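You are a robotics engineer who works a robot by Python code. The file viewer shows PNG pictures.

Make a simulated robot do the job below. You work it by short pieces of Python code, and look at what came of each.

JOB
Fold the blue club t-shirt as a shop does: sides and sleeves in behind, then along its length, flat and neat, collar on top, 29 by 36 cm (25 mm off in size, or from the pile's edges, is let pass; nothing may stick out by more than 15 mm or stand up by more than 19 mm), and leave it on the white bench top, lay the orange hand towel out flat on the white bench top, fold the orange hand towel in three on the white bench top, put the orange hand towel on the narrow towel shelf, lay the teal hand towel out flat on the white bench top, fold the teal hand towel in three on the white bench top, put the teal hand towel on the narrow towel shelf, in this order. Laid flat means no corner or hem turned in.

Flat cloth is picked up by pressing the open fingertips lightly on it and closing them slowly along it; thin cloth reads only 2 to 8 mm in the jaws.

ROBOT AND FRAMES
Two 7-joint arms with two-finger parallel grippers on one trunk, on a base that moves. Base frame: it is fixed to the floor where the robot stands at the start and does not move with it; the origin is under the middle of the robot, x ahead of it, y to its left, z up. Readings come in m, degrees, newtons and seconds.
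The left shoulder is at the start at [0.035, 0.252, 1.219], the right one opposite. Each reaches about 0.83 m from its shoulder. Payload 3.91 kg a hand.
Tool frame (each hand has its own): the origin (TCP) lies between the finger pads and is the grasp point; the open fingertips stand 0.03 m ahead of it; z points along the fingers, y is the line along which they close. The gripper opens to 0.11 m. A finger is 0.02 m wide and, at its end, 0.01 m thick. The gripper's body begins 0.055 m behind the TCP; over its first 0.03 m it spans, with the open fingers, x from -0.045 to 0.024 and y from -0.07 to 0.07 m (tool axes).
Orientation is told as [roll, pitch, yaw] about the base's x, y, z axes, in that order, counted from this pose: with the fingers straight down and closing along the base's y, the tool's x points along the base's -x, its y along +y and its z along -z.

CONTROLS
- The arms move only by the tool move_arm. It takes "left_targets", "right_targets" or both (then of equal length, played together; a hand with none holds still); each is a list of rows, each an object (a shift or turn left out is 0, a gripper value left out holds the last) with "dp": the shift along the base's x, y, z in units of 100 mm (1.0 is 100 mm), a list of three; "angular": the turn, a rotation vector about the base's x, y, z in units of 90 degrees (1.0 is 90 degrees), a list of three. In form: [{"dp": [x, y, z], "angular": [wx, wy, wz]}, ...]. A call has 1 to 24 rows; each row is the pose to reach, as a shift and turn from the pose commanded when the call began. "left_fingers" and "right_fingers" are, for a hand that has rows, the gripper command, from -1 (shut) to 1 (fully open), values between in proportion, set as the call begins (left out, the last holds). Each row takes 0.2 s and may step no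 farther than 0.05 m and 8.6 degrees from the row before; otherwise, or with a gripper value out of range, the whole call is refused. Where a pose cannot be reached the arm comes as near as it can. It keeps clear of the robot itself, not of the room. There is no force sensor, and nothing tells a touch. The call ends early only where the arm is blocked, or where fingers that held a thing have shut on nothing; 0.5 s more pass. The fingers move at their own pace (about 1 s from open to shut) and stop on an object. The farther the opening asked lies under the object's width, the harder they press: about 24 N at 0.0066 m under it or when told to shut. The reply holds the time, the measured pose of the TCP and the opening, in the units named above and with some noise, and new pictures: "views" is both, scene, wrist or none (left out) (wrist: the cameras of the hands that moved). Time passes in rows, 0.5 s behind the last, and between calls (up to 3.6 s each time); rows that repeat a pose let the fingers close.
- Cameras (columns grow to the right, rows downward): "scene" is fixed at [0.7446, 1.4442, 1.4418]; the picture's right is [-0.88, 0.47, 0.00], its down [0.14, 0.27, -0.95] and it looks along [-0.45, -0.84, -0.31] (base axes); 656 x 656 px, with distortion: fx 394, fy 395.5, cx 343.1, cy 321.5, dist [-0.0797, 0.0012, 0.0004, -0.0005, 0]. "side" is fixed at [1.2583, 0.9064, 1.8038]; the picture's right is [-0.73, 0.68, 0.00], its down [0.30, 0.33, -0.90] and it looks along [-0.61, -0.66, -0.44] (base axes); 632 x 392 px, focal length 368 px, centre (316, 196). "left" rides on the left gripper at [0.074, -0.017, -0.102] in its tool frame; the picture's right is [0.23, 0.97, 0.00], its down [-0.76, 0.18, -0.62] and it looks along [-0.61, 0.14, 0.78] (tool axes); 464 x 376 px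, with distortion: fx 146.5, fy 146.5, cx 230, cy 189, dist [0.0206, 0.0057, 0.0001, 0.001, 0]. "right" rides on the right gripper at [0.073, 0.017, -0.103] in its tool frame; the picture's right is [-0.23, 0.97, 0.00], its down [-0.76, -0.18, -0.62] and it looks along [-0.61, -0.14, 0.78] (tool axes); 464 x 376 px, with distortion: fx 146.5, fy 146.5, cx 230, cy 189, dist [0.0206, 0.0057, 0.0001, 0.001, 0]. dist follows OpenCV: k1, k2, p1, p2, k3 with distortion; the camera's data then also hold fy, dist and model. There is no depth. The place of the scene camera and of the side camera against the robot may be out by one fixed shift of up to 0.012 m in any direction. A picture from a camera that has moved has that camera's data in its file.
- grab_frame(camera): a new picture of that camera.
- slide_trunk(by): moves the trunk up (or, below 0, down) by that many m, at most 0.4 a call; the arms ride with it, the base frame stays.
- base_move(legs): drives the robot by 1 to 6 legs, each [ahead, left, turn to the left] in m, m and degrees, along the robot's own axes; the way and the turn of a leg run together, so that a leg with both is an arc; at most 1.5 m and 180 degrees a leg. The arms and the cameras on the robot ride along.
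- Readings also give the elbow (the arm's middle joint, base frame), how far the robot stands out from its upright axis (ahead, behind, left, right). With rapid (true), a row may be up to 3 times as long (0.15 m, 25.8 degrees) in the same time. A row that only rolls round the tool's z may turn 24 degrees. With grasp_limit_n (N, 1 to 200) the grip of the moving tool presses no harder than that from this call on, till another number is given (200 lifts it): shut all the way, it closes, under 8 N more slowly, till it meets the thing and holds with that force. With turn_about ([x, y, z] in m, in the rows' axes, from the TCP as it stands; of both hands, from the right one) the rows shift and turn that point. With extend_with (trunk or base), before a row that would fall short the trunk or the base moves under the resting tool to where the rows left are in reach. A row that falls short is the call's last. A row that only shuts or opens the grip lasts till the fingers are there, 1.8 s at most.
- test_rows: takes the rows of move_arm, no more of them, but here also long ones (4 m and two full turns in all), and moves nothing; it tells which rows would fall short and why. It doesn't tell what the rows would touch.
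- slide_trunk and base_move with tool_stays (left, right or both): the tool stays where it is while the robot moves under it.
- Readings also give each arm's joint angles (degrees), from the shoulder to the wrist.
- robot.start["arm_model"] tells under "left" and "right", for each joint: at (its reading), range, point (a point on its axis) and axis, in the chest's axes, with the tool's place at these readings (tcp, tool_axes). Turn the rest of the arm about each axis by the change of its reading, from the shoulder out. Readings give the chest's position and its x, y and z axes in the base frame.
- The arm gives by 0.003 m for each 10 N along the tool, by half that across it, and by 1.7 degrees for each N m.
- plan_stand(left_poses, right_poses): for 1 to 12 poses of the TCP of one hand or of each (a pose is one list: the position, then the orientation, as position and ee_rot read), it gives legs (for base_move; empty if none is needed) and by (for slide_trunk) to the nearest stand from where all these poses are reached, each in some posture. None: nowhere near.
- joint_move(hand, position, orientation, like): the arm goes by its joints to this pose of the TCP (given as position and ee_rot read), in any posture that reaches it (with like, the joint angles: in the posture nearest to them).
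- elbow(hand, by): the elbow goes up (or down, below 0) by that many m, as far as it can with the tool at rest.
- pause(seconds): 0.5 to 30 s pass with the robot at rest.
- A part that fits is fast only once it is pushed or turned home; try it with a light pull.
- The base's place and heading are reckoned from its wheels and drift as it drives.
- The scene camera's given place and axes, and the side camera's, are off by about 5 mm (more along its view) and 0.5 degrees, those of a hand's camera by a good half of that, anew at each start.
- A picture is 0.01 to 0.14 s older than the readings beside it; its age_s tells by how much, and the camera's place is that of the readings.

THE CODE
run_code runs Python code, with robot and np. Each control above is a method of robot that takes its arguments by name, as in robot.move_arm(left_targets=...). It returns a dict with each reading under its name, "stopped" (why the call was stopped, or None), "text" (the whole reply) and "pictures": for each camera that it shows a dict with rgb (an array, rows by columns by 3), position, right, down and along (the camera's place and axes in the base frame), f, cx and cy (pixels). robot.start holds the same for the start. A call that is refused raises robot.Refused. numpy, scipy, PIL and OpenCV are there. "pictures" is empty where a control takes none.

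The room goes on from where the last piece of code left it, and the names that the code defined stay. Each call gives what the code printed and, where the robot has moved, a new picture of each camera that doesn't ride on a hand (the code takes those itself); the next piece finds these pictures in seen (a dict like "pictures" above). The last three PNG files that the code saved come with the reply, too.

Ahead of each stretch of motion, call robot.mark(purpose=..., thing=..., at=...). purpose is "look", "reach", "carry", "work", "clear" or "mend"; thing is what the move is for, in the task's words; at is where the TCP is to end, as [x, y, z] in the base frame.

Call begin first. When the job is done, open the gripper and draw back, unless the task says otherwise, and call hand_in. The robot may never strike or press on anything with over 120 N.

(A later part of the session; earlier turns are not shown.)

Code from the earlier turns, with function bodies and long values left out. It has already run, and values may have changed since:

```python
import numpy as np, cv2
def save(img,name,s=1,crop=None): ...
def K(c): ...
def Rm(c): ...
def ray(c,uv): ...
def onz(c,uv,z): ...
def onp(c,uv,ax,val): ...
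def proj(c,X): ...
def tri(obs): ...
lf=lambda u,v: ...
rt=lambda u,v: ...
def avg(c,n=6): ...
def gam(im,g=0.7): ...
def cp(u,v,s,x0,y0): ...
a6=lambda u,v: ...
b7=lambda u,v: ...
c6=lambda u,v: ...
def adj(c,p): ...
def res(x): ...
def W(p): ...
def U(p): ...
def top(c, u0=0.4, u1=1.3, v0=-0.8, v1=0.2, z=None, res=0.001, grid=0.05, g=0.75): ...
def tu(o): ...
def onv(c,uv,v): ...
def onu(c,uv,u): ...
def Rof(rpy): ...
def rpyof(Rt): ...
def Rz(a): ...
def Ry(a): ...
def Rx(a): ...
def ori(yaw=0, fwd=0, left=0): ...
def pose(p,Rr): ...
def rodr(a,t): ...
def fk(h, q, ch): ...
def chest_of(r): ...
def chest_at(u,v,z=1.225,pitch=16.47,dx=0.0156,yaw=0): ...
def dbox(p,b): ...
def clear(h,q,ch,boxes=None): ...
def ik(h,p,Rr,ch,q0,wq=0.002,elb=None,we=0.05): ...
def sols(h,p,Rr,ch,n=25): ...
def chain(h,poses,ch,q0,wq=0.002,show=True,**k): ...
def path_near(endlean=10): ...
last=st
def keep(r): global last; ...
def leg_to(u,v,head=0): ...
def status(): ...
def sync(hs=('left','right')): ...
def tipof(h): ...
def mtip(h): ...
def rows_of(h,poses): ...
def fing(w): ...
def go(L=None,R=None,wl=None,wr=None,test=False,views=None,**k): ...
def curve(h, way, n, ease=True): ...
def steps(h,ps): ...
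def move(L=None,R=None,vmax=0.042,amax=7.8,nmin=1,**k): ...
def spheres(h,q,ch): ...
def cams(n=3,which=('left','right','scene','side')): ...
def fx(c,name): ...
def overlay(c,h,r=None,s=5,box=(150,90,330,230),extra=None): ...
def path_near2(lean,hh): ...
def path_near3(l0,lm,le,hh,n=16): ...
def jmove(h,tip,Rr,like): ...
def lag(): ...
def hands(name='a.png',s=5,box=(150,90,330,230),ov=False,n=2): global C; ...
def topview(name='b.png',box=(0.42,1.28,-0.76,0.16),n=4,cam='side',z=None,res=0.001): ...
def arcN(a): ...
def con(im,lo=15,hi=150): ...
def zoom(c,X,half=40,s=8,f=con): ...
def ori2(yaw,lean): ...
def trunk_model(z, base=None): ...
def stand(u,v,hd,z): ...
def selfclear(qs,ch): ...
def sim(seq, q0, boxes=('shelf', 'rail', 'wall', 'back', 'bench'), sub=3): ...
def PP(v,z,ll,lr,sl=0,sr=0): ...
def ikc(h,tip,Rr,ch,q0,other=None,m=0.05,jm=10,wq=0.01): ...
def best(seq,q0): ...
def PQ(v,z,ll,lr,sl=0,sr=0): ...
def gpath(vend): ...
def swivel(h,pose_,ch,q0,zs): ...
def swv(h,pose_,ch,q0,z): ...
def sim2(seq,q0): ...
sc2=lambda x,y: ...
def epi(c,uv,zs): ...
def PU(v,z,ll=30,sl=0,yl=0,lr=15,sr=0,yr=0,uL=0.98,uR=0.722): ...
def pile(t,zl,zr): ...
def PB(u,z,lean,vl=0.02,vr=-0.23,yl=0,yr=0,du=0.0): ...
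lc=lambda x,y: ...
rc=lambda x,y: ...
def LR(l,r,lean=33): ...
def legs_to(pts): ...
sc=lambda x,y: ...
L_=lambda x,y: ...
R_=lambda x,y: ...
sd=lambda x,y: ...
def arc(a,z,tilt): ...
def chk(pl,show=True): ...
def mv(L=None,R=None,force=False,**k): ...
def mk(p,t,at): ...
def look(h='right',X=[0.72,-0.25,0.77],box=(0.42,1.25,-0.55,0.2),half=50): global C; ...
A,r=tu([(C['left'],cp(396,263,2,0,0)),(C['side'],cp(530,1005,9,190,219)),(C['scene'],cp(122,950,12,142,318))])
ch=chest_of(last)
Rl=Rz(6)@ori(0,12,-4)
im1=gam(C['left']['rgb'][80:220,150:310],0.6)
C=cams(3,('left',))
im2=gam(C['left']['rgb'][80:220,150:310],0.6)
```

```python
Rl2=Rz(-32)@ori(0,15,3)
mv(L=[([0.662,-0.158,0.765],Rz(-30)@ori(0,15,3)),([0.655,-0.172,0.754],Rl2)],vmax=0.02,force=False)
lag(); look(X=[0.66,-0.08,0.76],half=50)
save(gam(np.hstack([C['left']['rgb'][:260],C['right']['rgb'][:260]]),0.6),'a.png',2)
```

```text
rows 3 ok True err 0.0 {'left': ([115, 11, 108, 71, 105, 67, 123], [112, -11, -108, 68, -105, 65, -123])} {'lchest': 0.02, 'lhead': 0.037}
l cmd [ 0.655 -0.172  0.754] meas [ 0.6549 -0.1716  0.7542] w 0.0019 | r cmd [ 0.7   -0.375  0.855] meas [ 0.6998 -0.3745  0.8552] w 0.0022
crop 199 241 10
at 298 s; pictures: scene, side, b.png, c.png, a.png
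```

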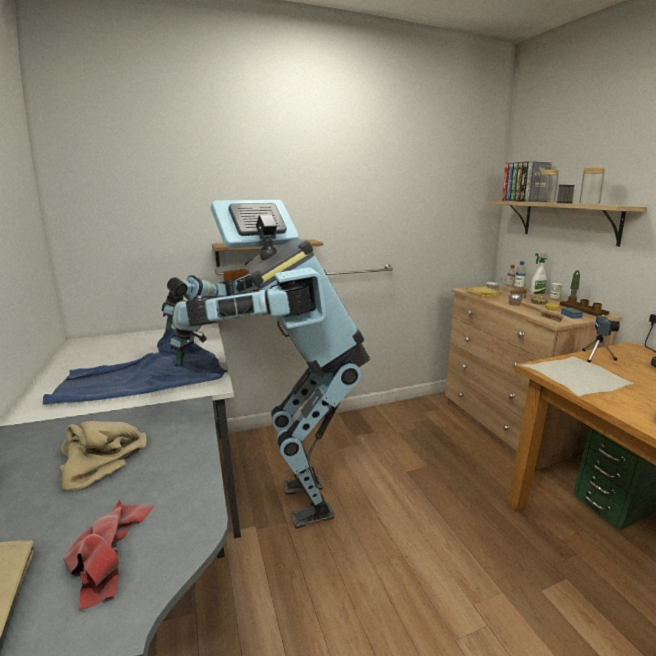

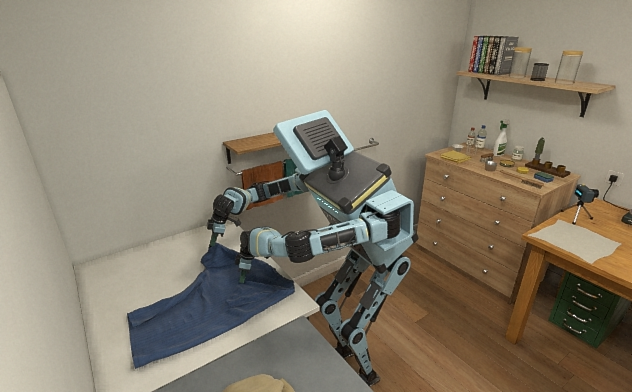

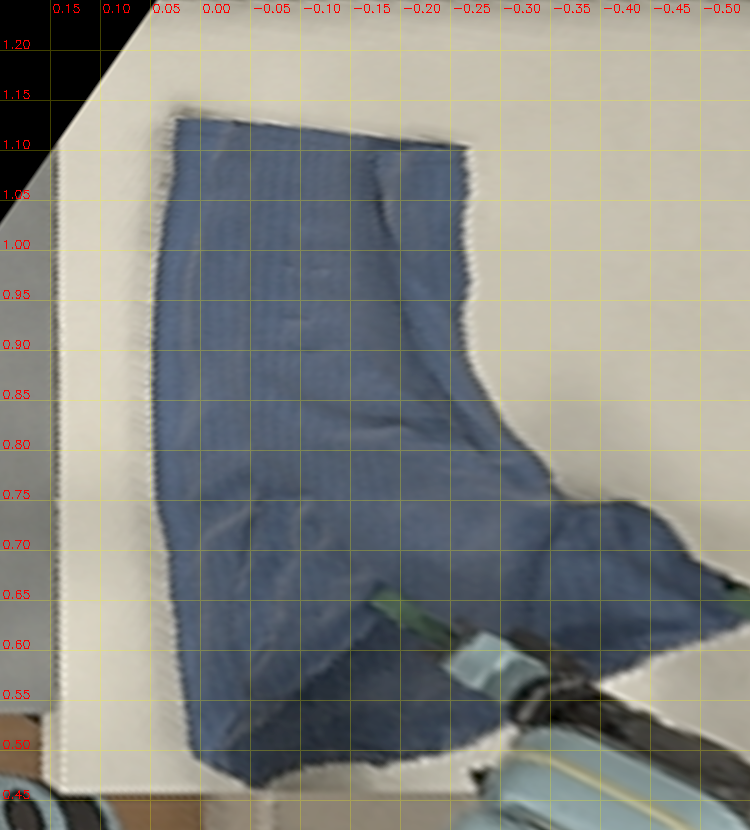

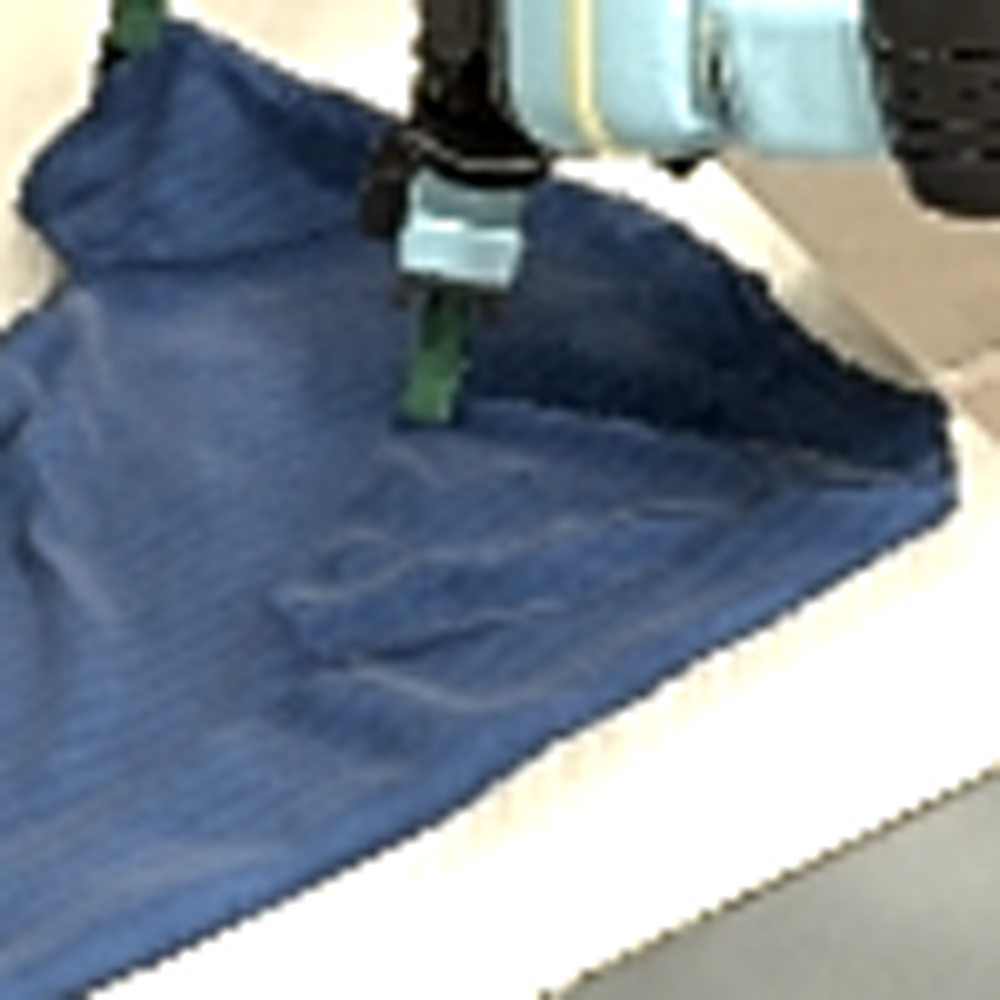

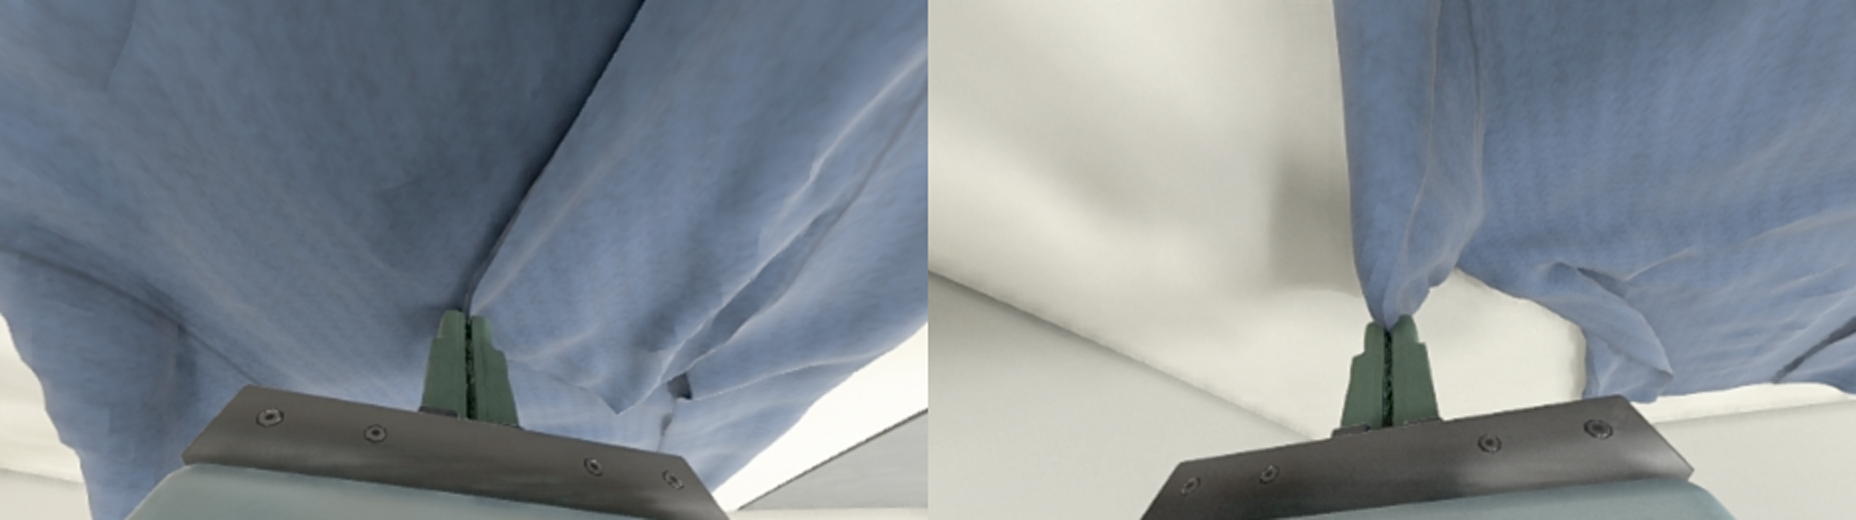

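```python
C=cams(8)
save(top(C['left'],0.56,0.90,-0.25,0.09,z=0.752,res=0.00035,g=0.7),'a.png')
save(con(C['left']['rgb'][40:230,220:464]),'b.png',5)
save(zoom(C['scene'],[0.66,-0.05,0.76],40,14),'c.png')
B,r=tu([(C['left'],cp(618,412,2,0,0)),(C['side'],cp(272,595,10,199,241))]); print('B',B,r)
```

```text
crop 137 333 14
B [ 0.761  -0.0895  0.7606] [0.0005, 0.0005]
at 298 s; pictures: a.png, b.png, c.png
```

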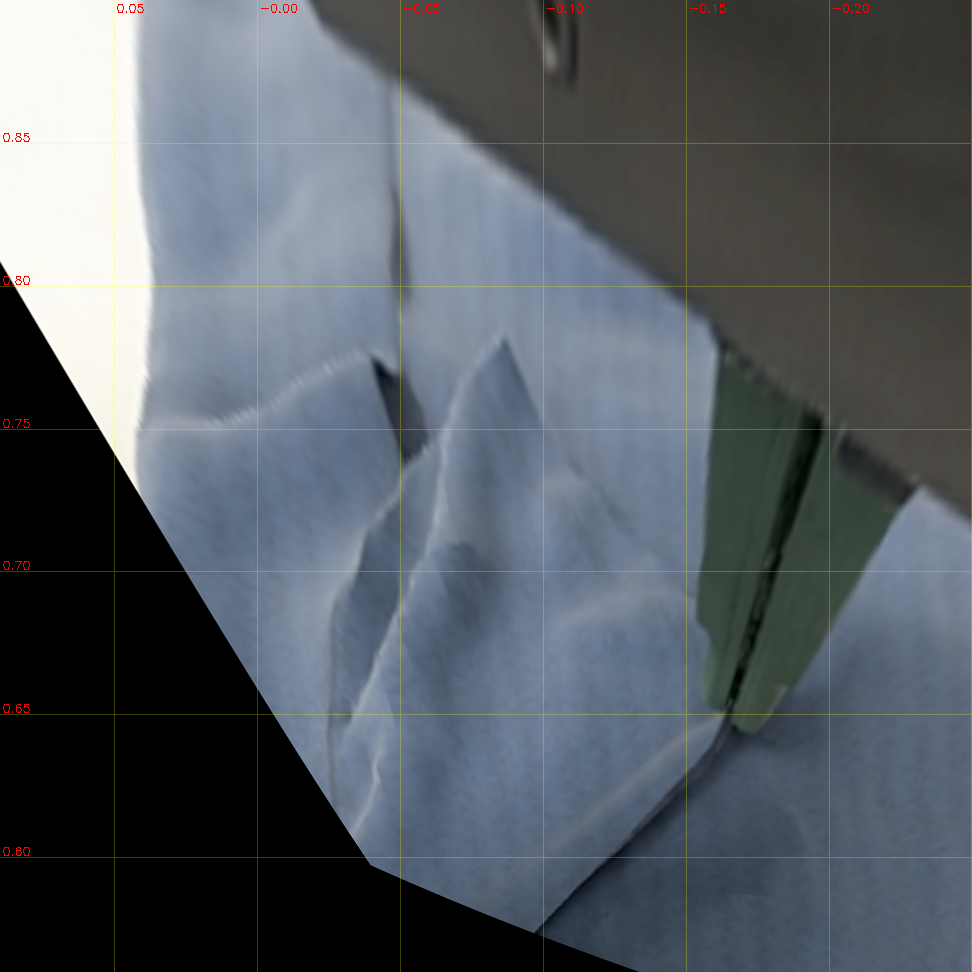

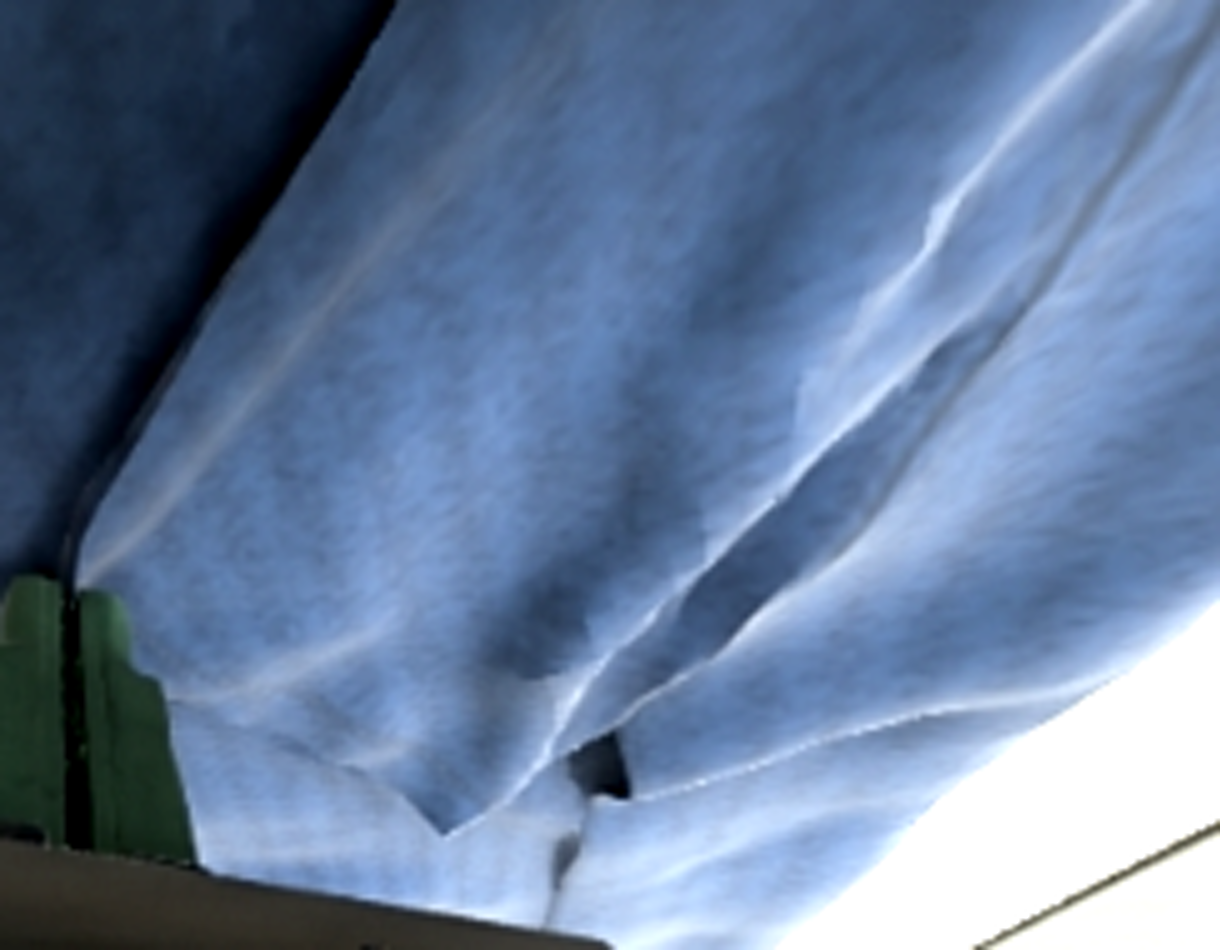

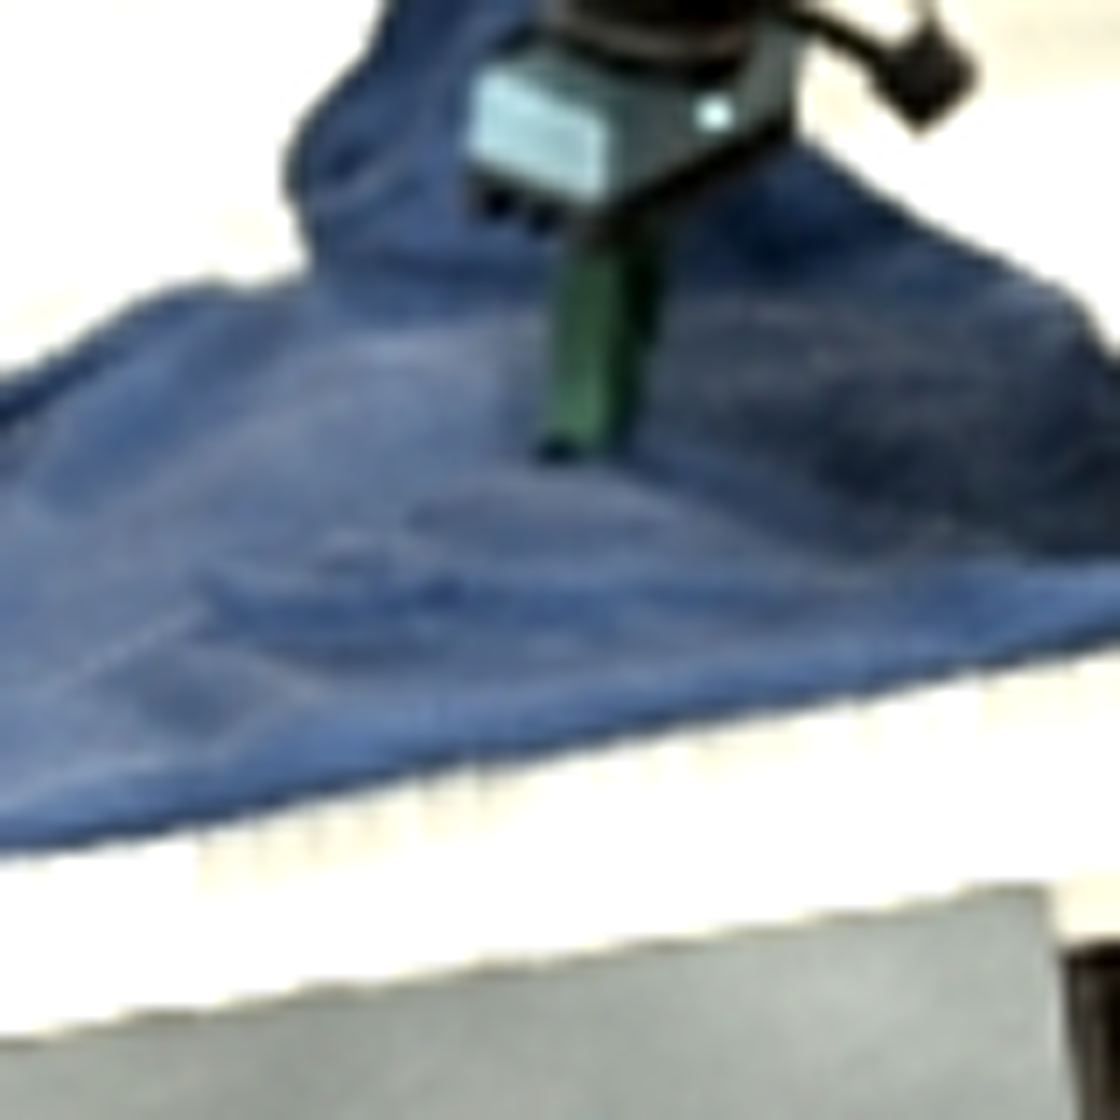

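```python
Rl3=Rz(-32)@ori(0,12,-2)
mv(L=[([0.645,-0.178,0.752],Rl3)],vmax=0.01)
mk('clear','blue club t-shirt',[0.60,0.08,0.85])
go(L=[([0.645,-0.179,0.753],Rl3),([0.642,-0.184,0.762],Rl3),([0.642,-0.182,0.785],Rl3)],wl=0.03)
mv(L=[([0.64,-0.11,0.825],Rz(-25)@ori(0,14,-6)),([0.62,0.10,0.825],Rz(-10)@ori(0,18,-12))],wl=0.036)
lag(); look(X=[0.66,-0.08,0.76],half=50)
save(gam(np.hstack([C['left']['rgb'][:260],C['right']['rgb'][:260]]),0.6),'a.png',2)
```

```text
rows 1 ok True err 0.0 {'left': ([110, 10, 106, 67, 101, 65, 127], [110, -10, -106, 67, -101, 65, -127])} {'lchest': 0.023, 'lhead': 0.049}
rows 9 ok True err 0.0 {'left': ([119, 45, 106, 124, 115, 68, 121], [119, 45, -106, 124, -115, 61, -99])} {'lchest': 0.028, 'lhead': 0.036}
l cmd [0.62  0.1   0.825] meas [0.6202 0.1002 0.8249] w 0.0359 | r cmd [ 0.7   -0.375  0.855] meas [ 0.6998 -0.3748  0.8549] w 0.0022
crop 199 241 10
at 303 s; pictures: scene, side, b.png, c.png, a.png
```

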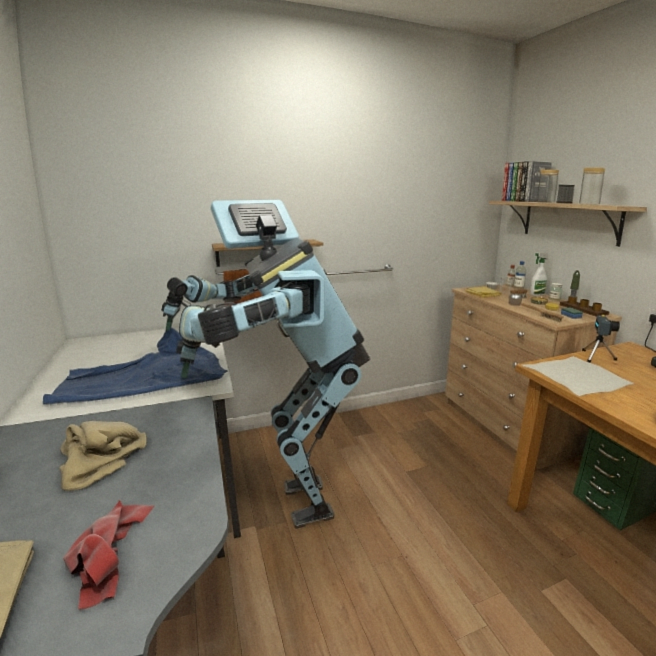

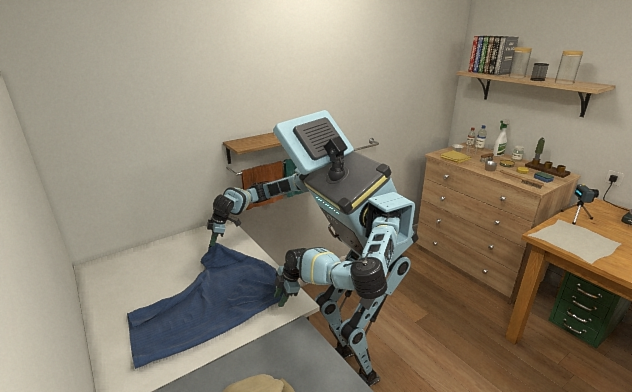

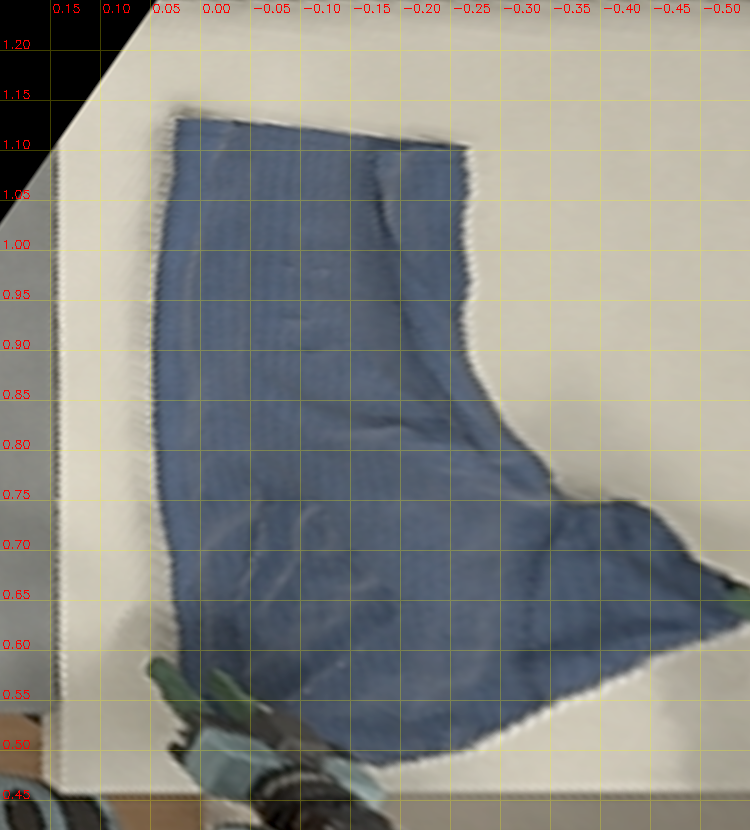

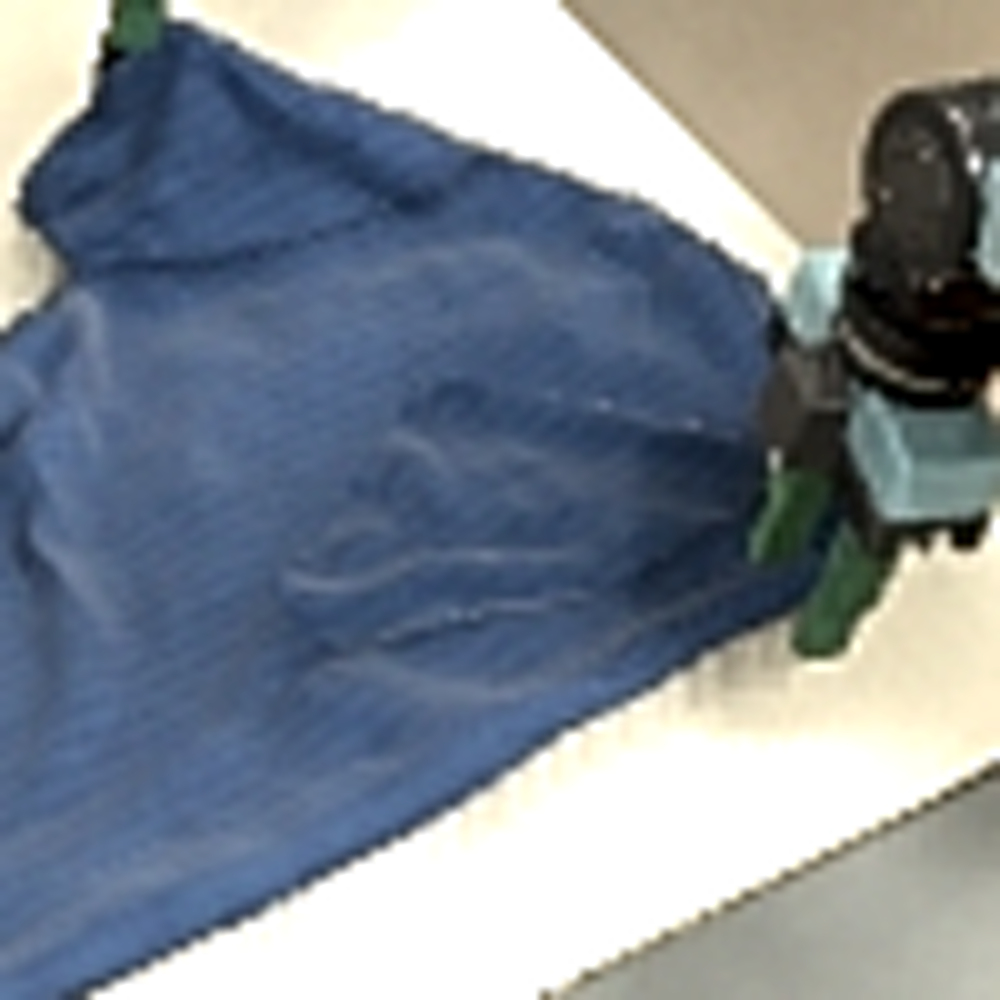

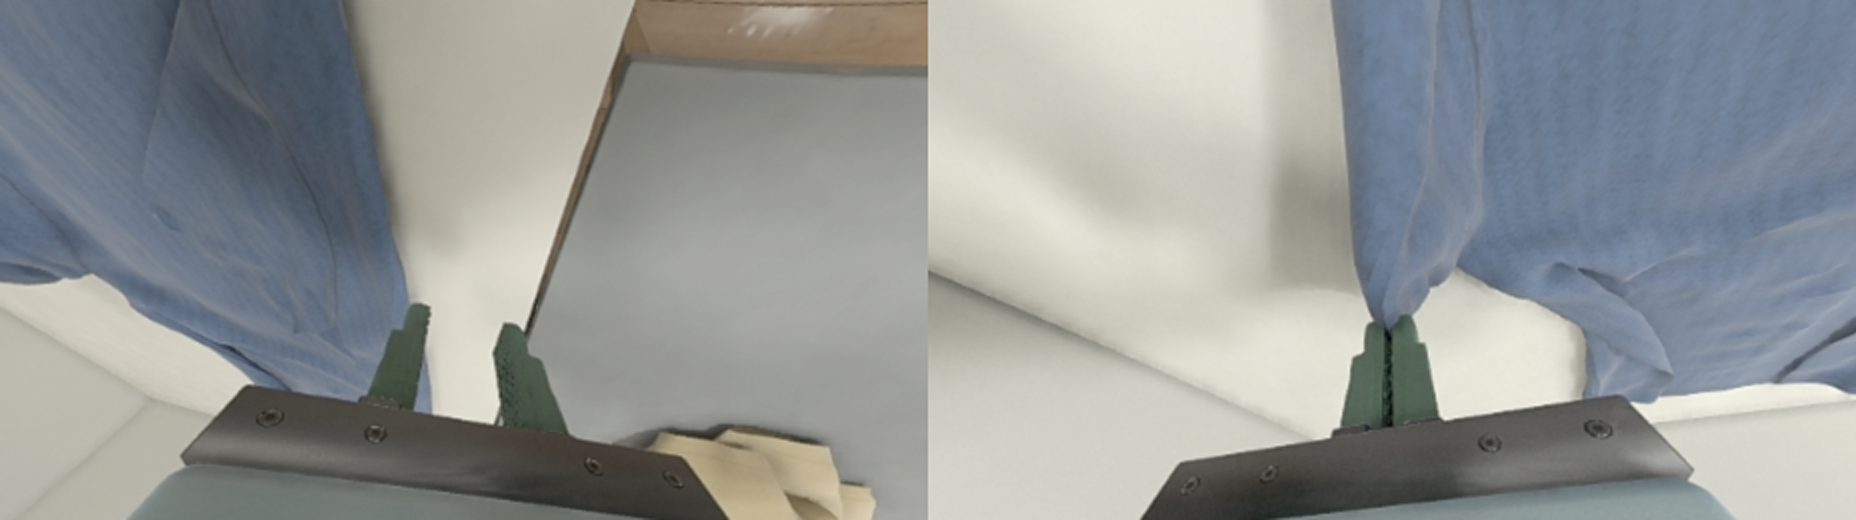

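```python
mk('work','blue club t-shirt',[0.645,-0.10,0.82])
mv(R=[([0.688,-0.29,0.88],Rz(0)@ori(0,20,-2)),([0.672,-0.19,0.86],Rz(14)@ori(0,18,2)),([0.655,-0.115,0.80],Rz(26)@ori(0,15,4))],vmax=0.032)
lag(); look(X=[0.70,-0.17,0.76],half=50)
save(gam(np.hstack([C['left']['rgb'][:260],C['right']['rgb'][:260]]),0.6),'a.png',2)
```

```text
rows 11 ok True err 0.0 {'right': ([84, 47, 58, 111, 56, 100, 47], [81, 27, -58, 105, 54, -94, 33])} {'rrail': 0.041}
l cmd [0.62  0.1   0.825] meas [0.6203 0.1    0.8248] w 0.0359 | r cmd [ 0.655 -0.115  0.8  ] meas [ 0.6546 -0.1147  0.7995] w 0.0022
crop 181 233 10
at 305 s; pictures: scene, side, b.png, c.png, a.png
```

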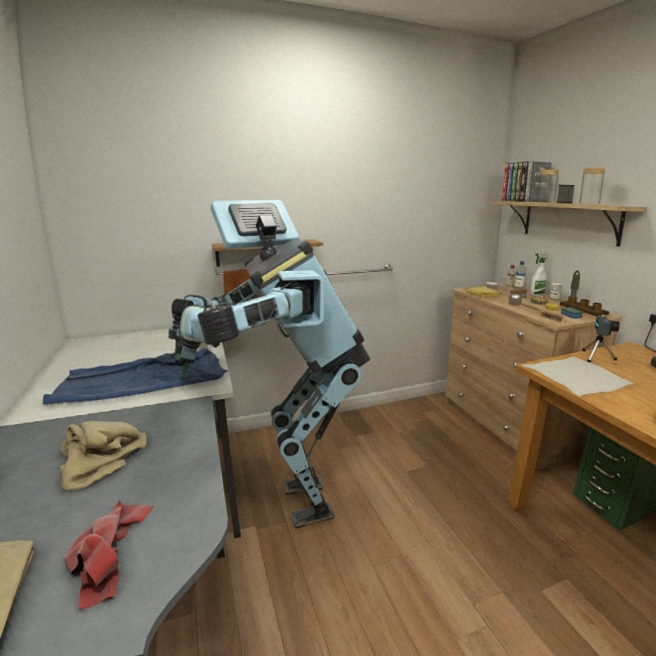

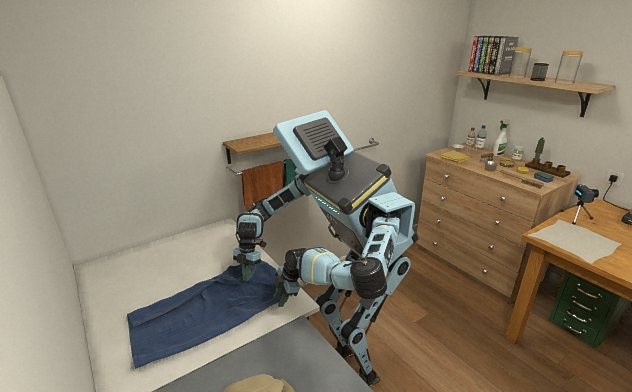

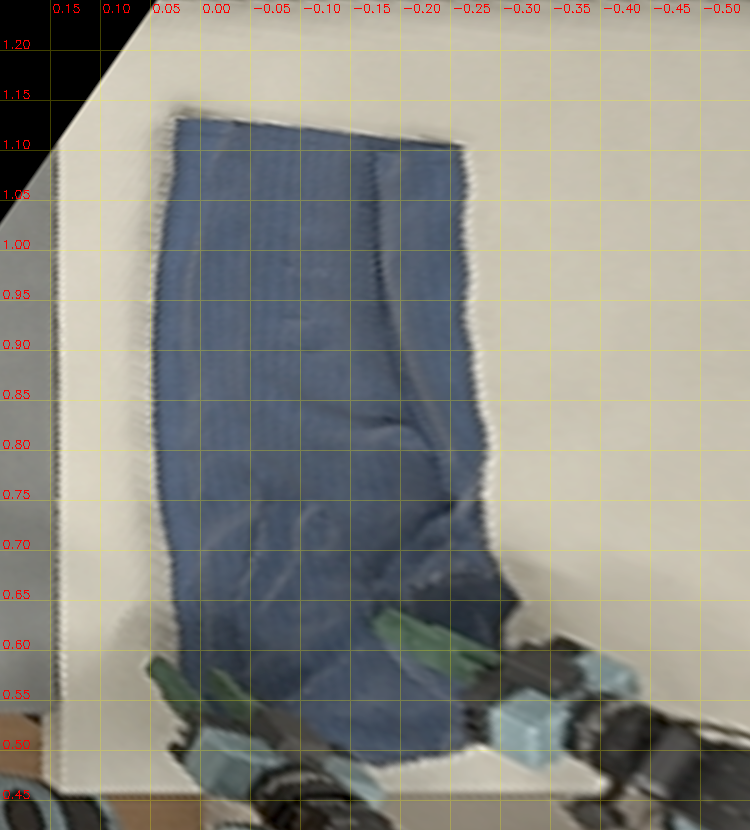

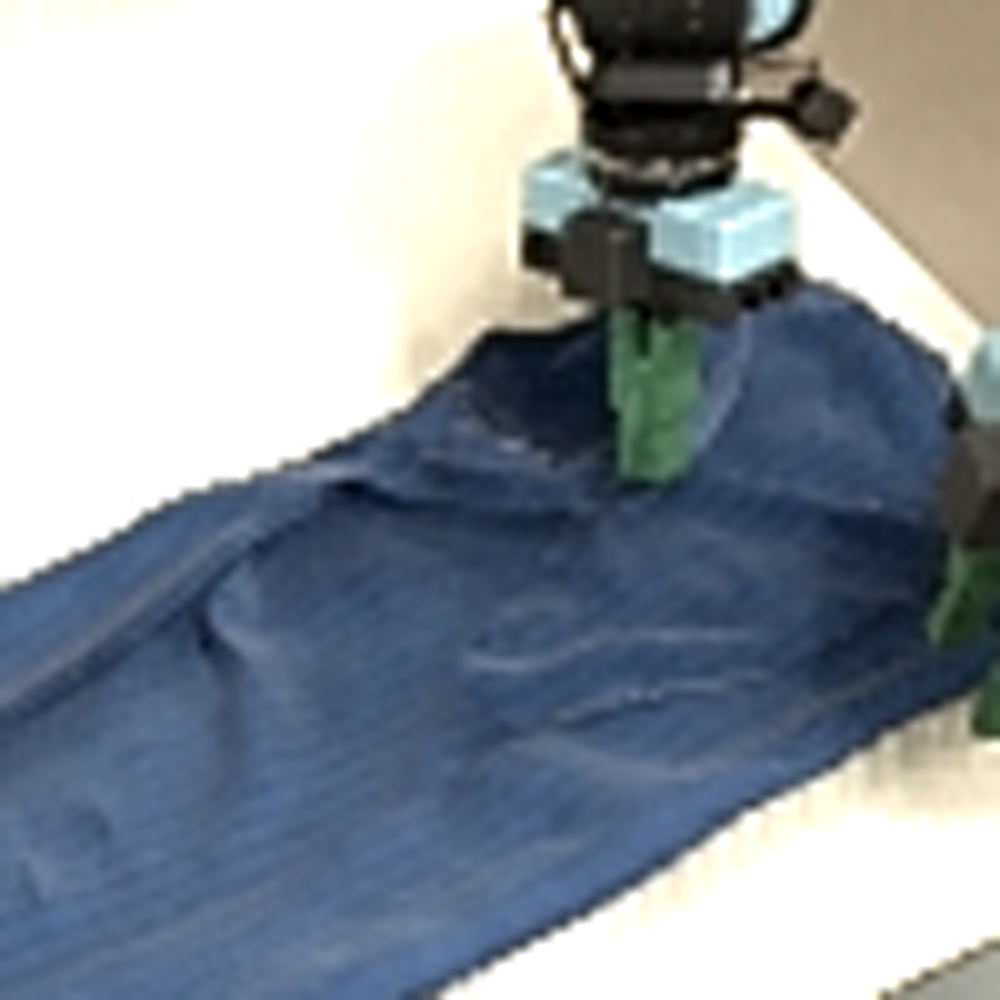

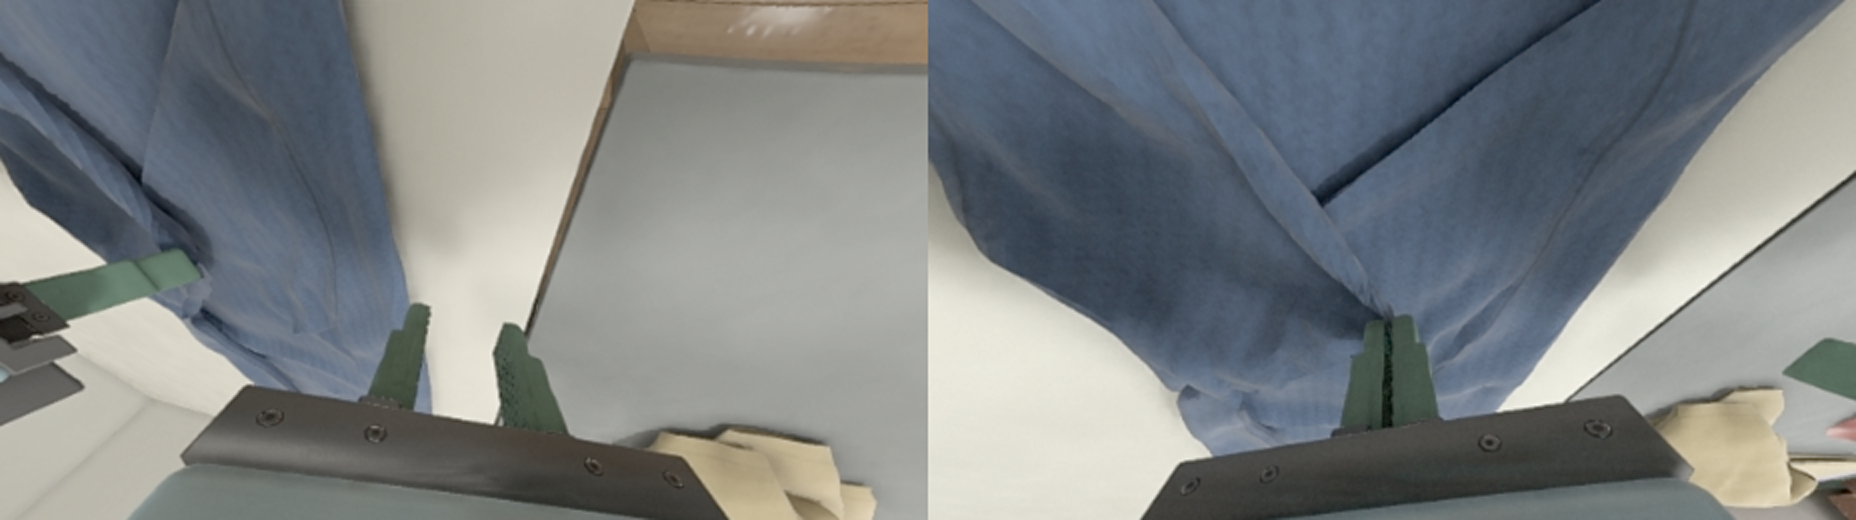

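```python
C=cams(10)
save(con(C['left']['rgb'][20:220,0:180]),'a.png',6)
save(con(C['right']['rgb'][60:240,60:300]),'b.png',6)
save(np.hstack([zoom(C['side'],[0.71,-0.19,0.77],28,16),zoom(C['scene'],[0.71,-0.19,0.77],28,16)]),'c.png')
```

```text
crop 199 252 16
crop 137 332 16
at 305 s; pictures: a.png, b.png, c.png
```

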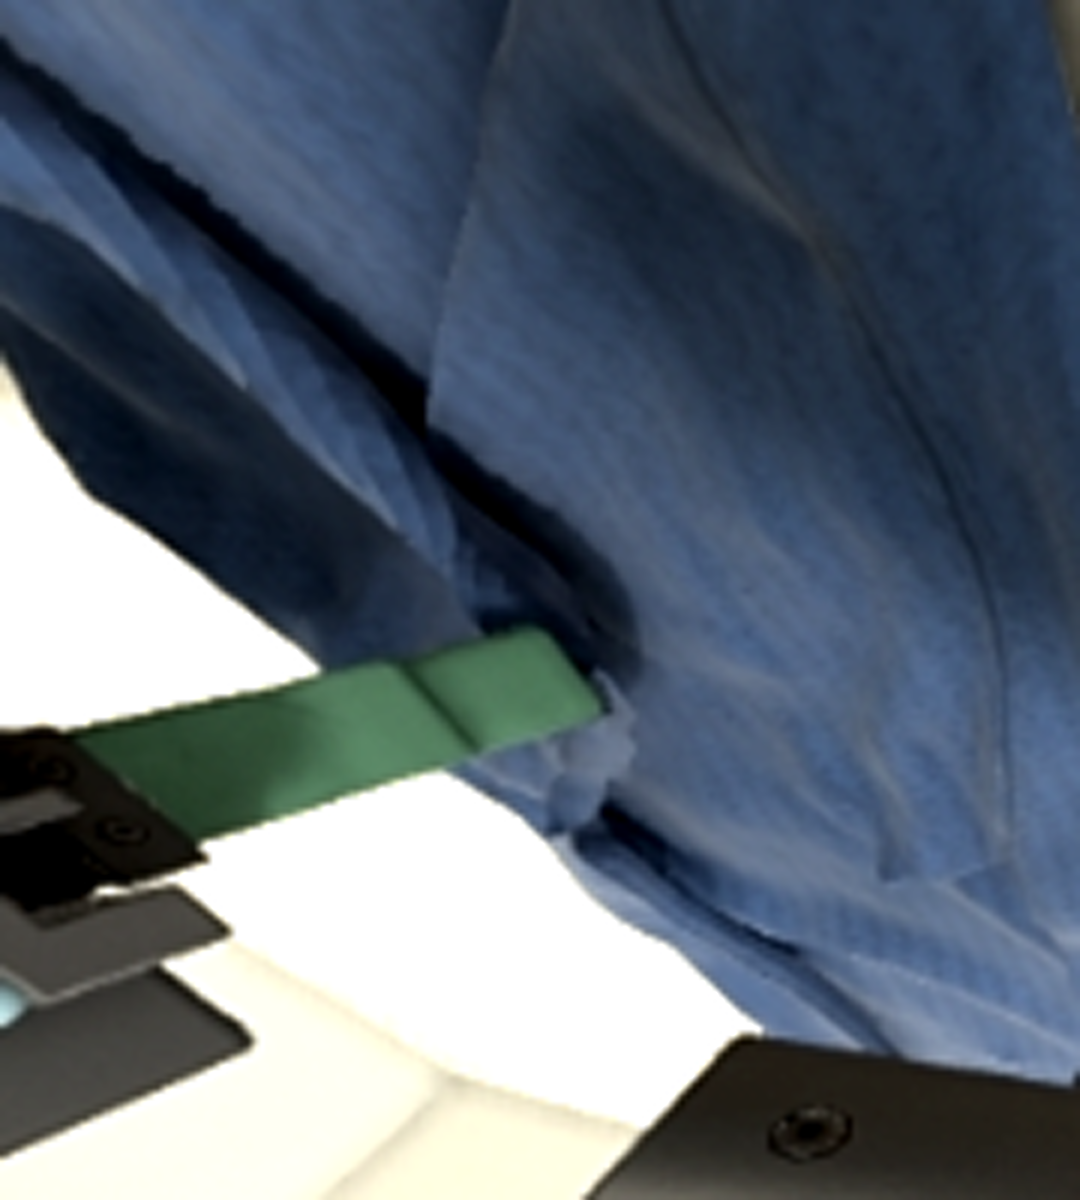

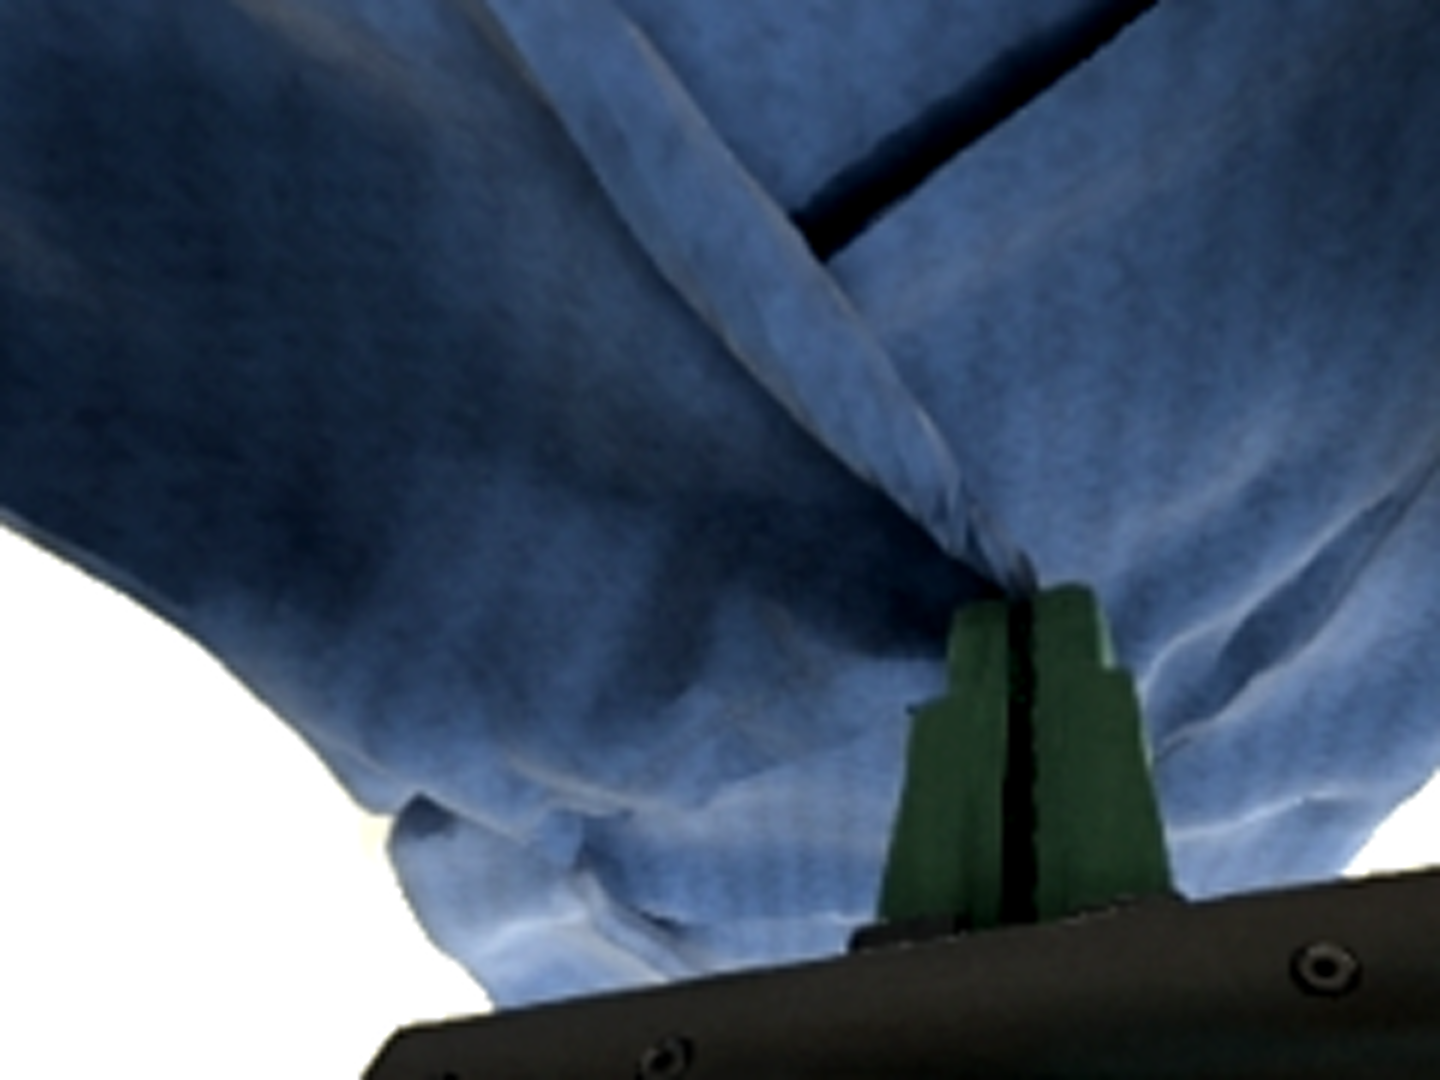

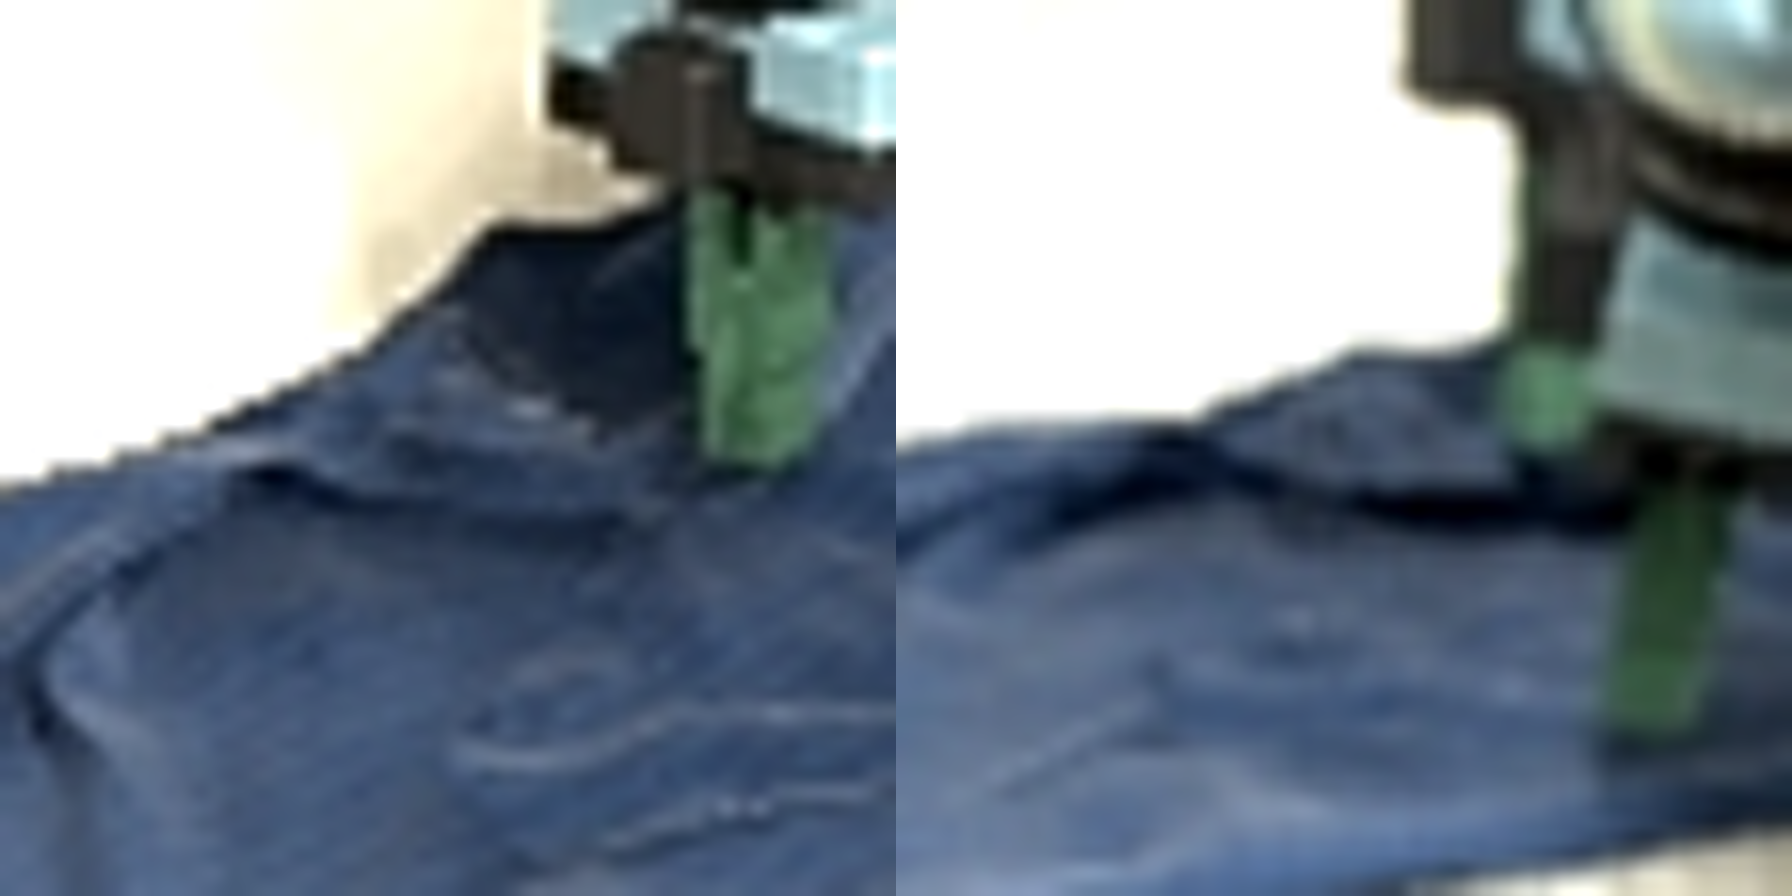

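```python
Rr3=Rz(36)@ori(0,14,3)
mv(R=[([0.647,-0.085,0.782],Rz(32)@ori(0,14,3)),([0.64,-0.062,0.762],Rr3)],L=[([0.60,0.13,0.83],Rz(-8)@ori(0,20,-14))],vmax=0.02)
lag(); look(X=[0.70,-0.17,0.76],half=50)
save(gam(np.hstack([C['left']['rgb'][:260],C['right']['rgb'][:260]]),0.6),'a.png',2)
```

```text
rows 4 ok True err 0.0 {'left': ([121, 53, 108, 131, 119, 60, 98], [120, 53, -108, 131, -119, 60, -96]), 'right': ([81, 25, 64, 104, 53, 94, 32], [80, 20, -64, 101, 51, -91, 27])} {}
l cmd [0.6  0.13 0.83] meas [0.5999 0.1302 0.8299] w 0.0359 | r cmd [ 0.64  -0.062  0.762] meas [ 0.6396 -0.0617  0.7615] w 0.0022
crop 181 233 10
at 307 s; pictures: scene, side, b.png, c.png, a.png
```

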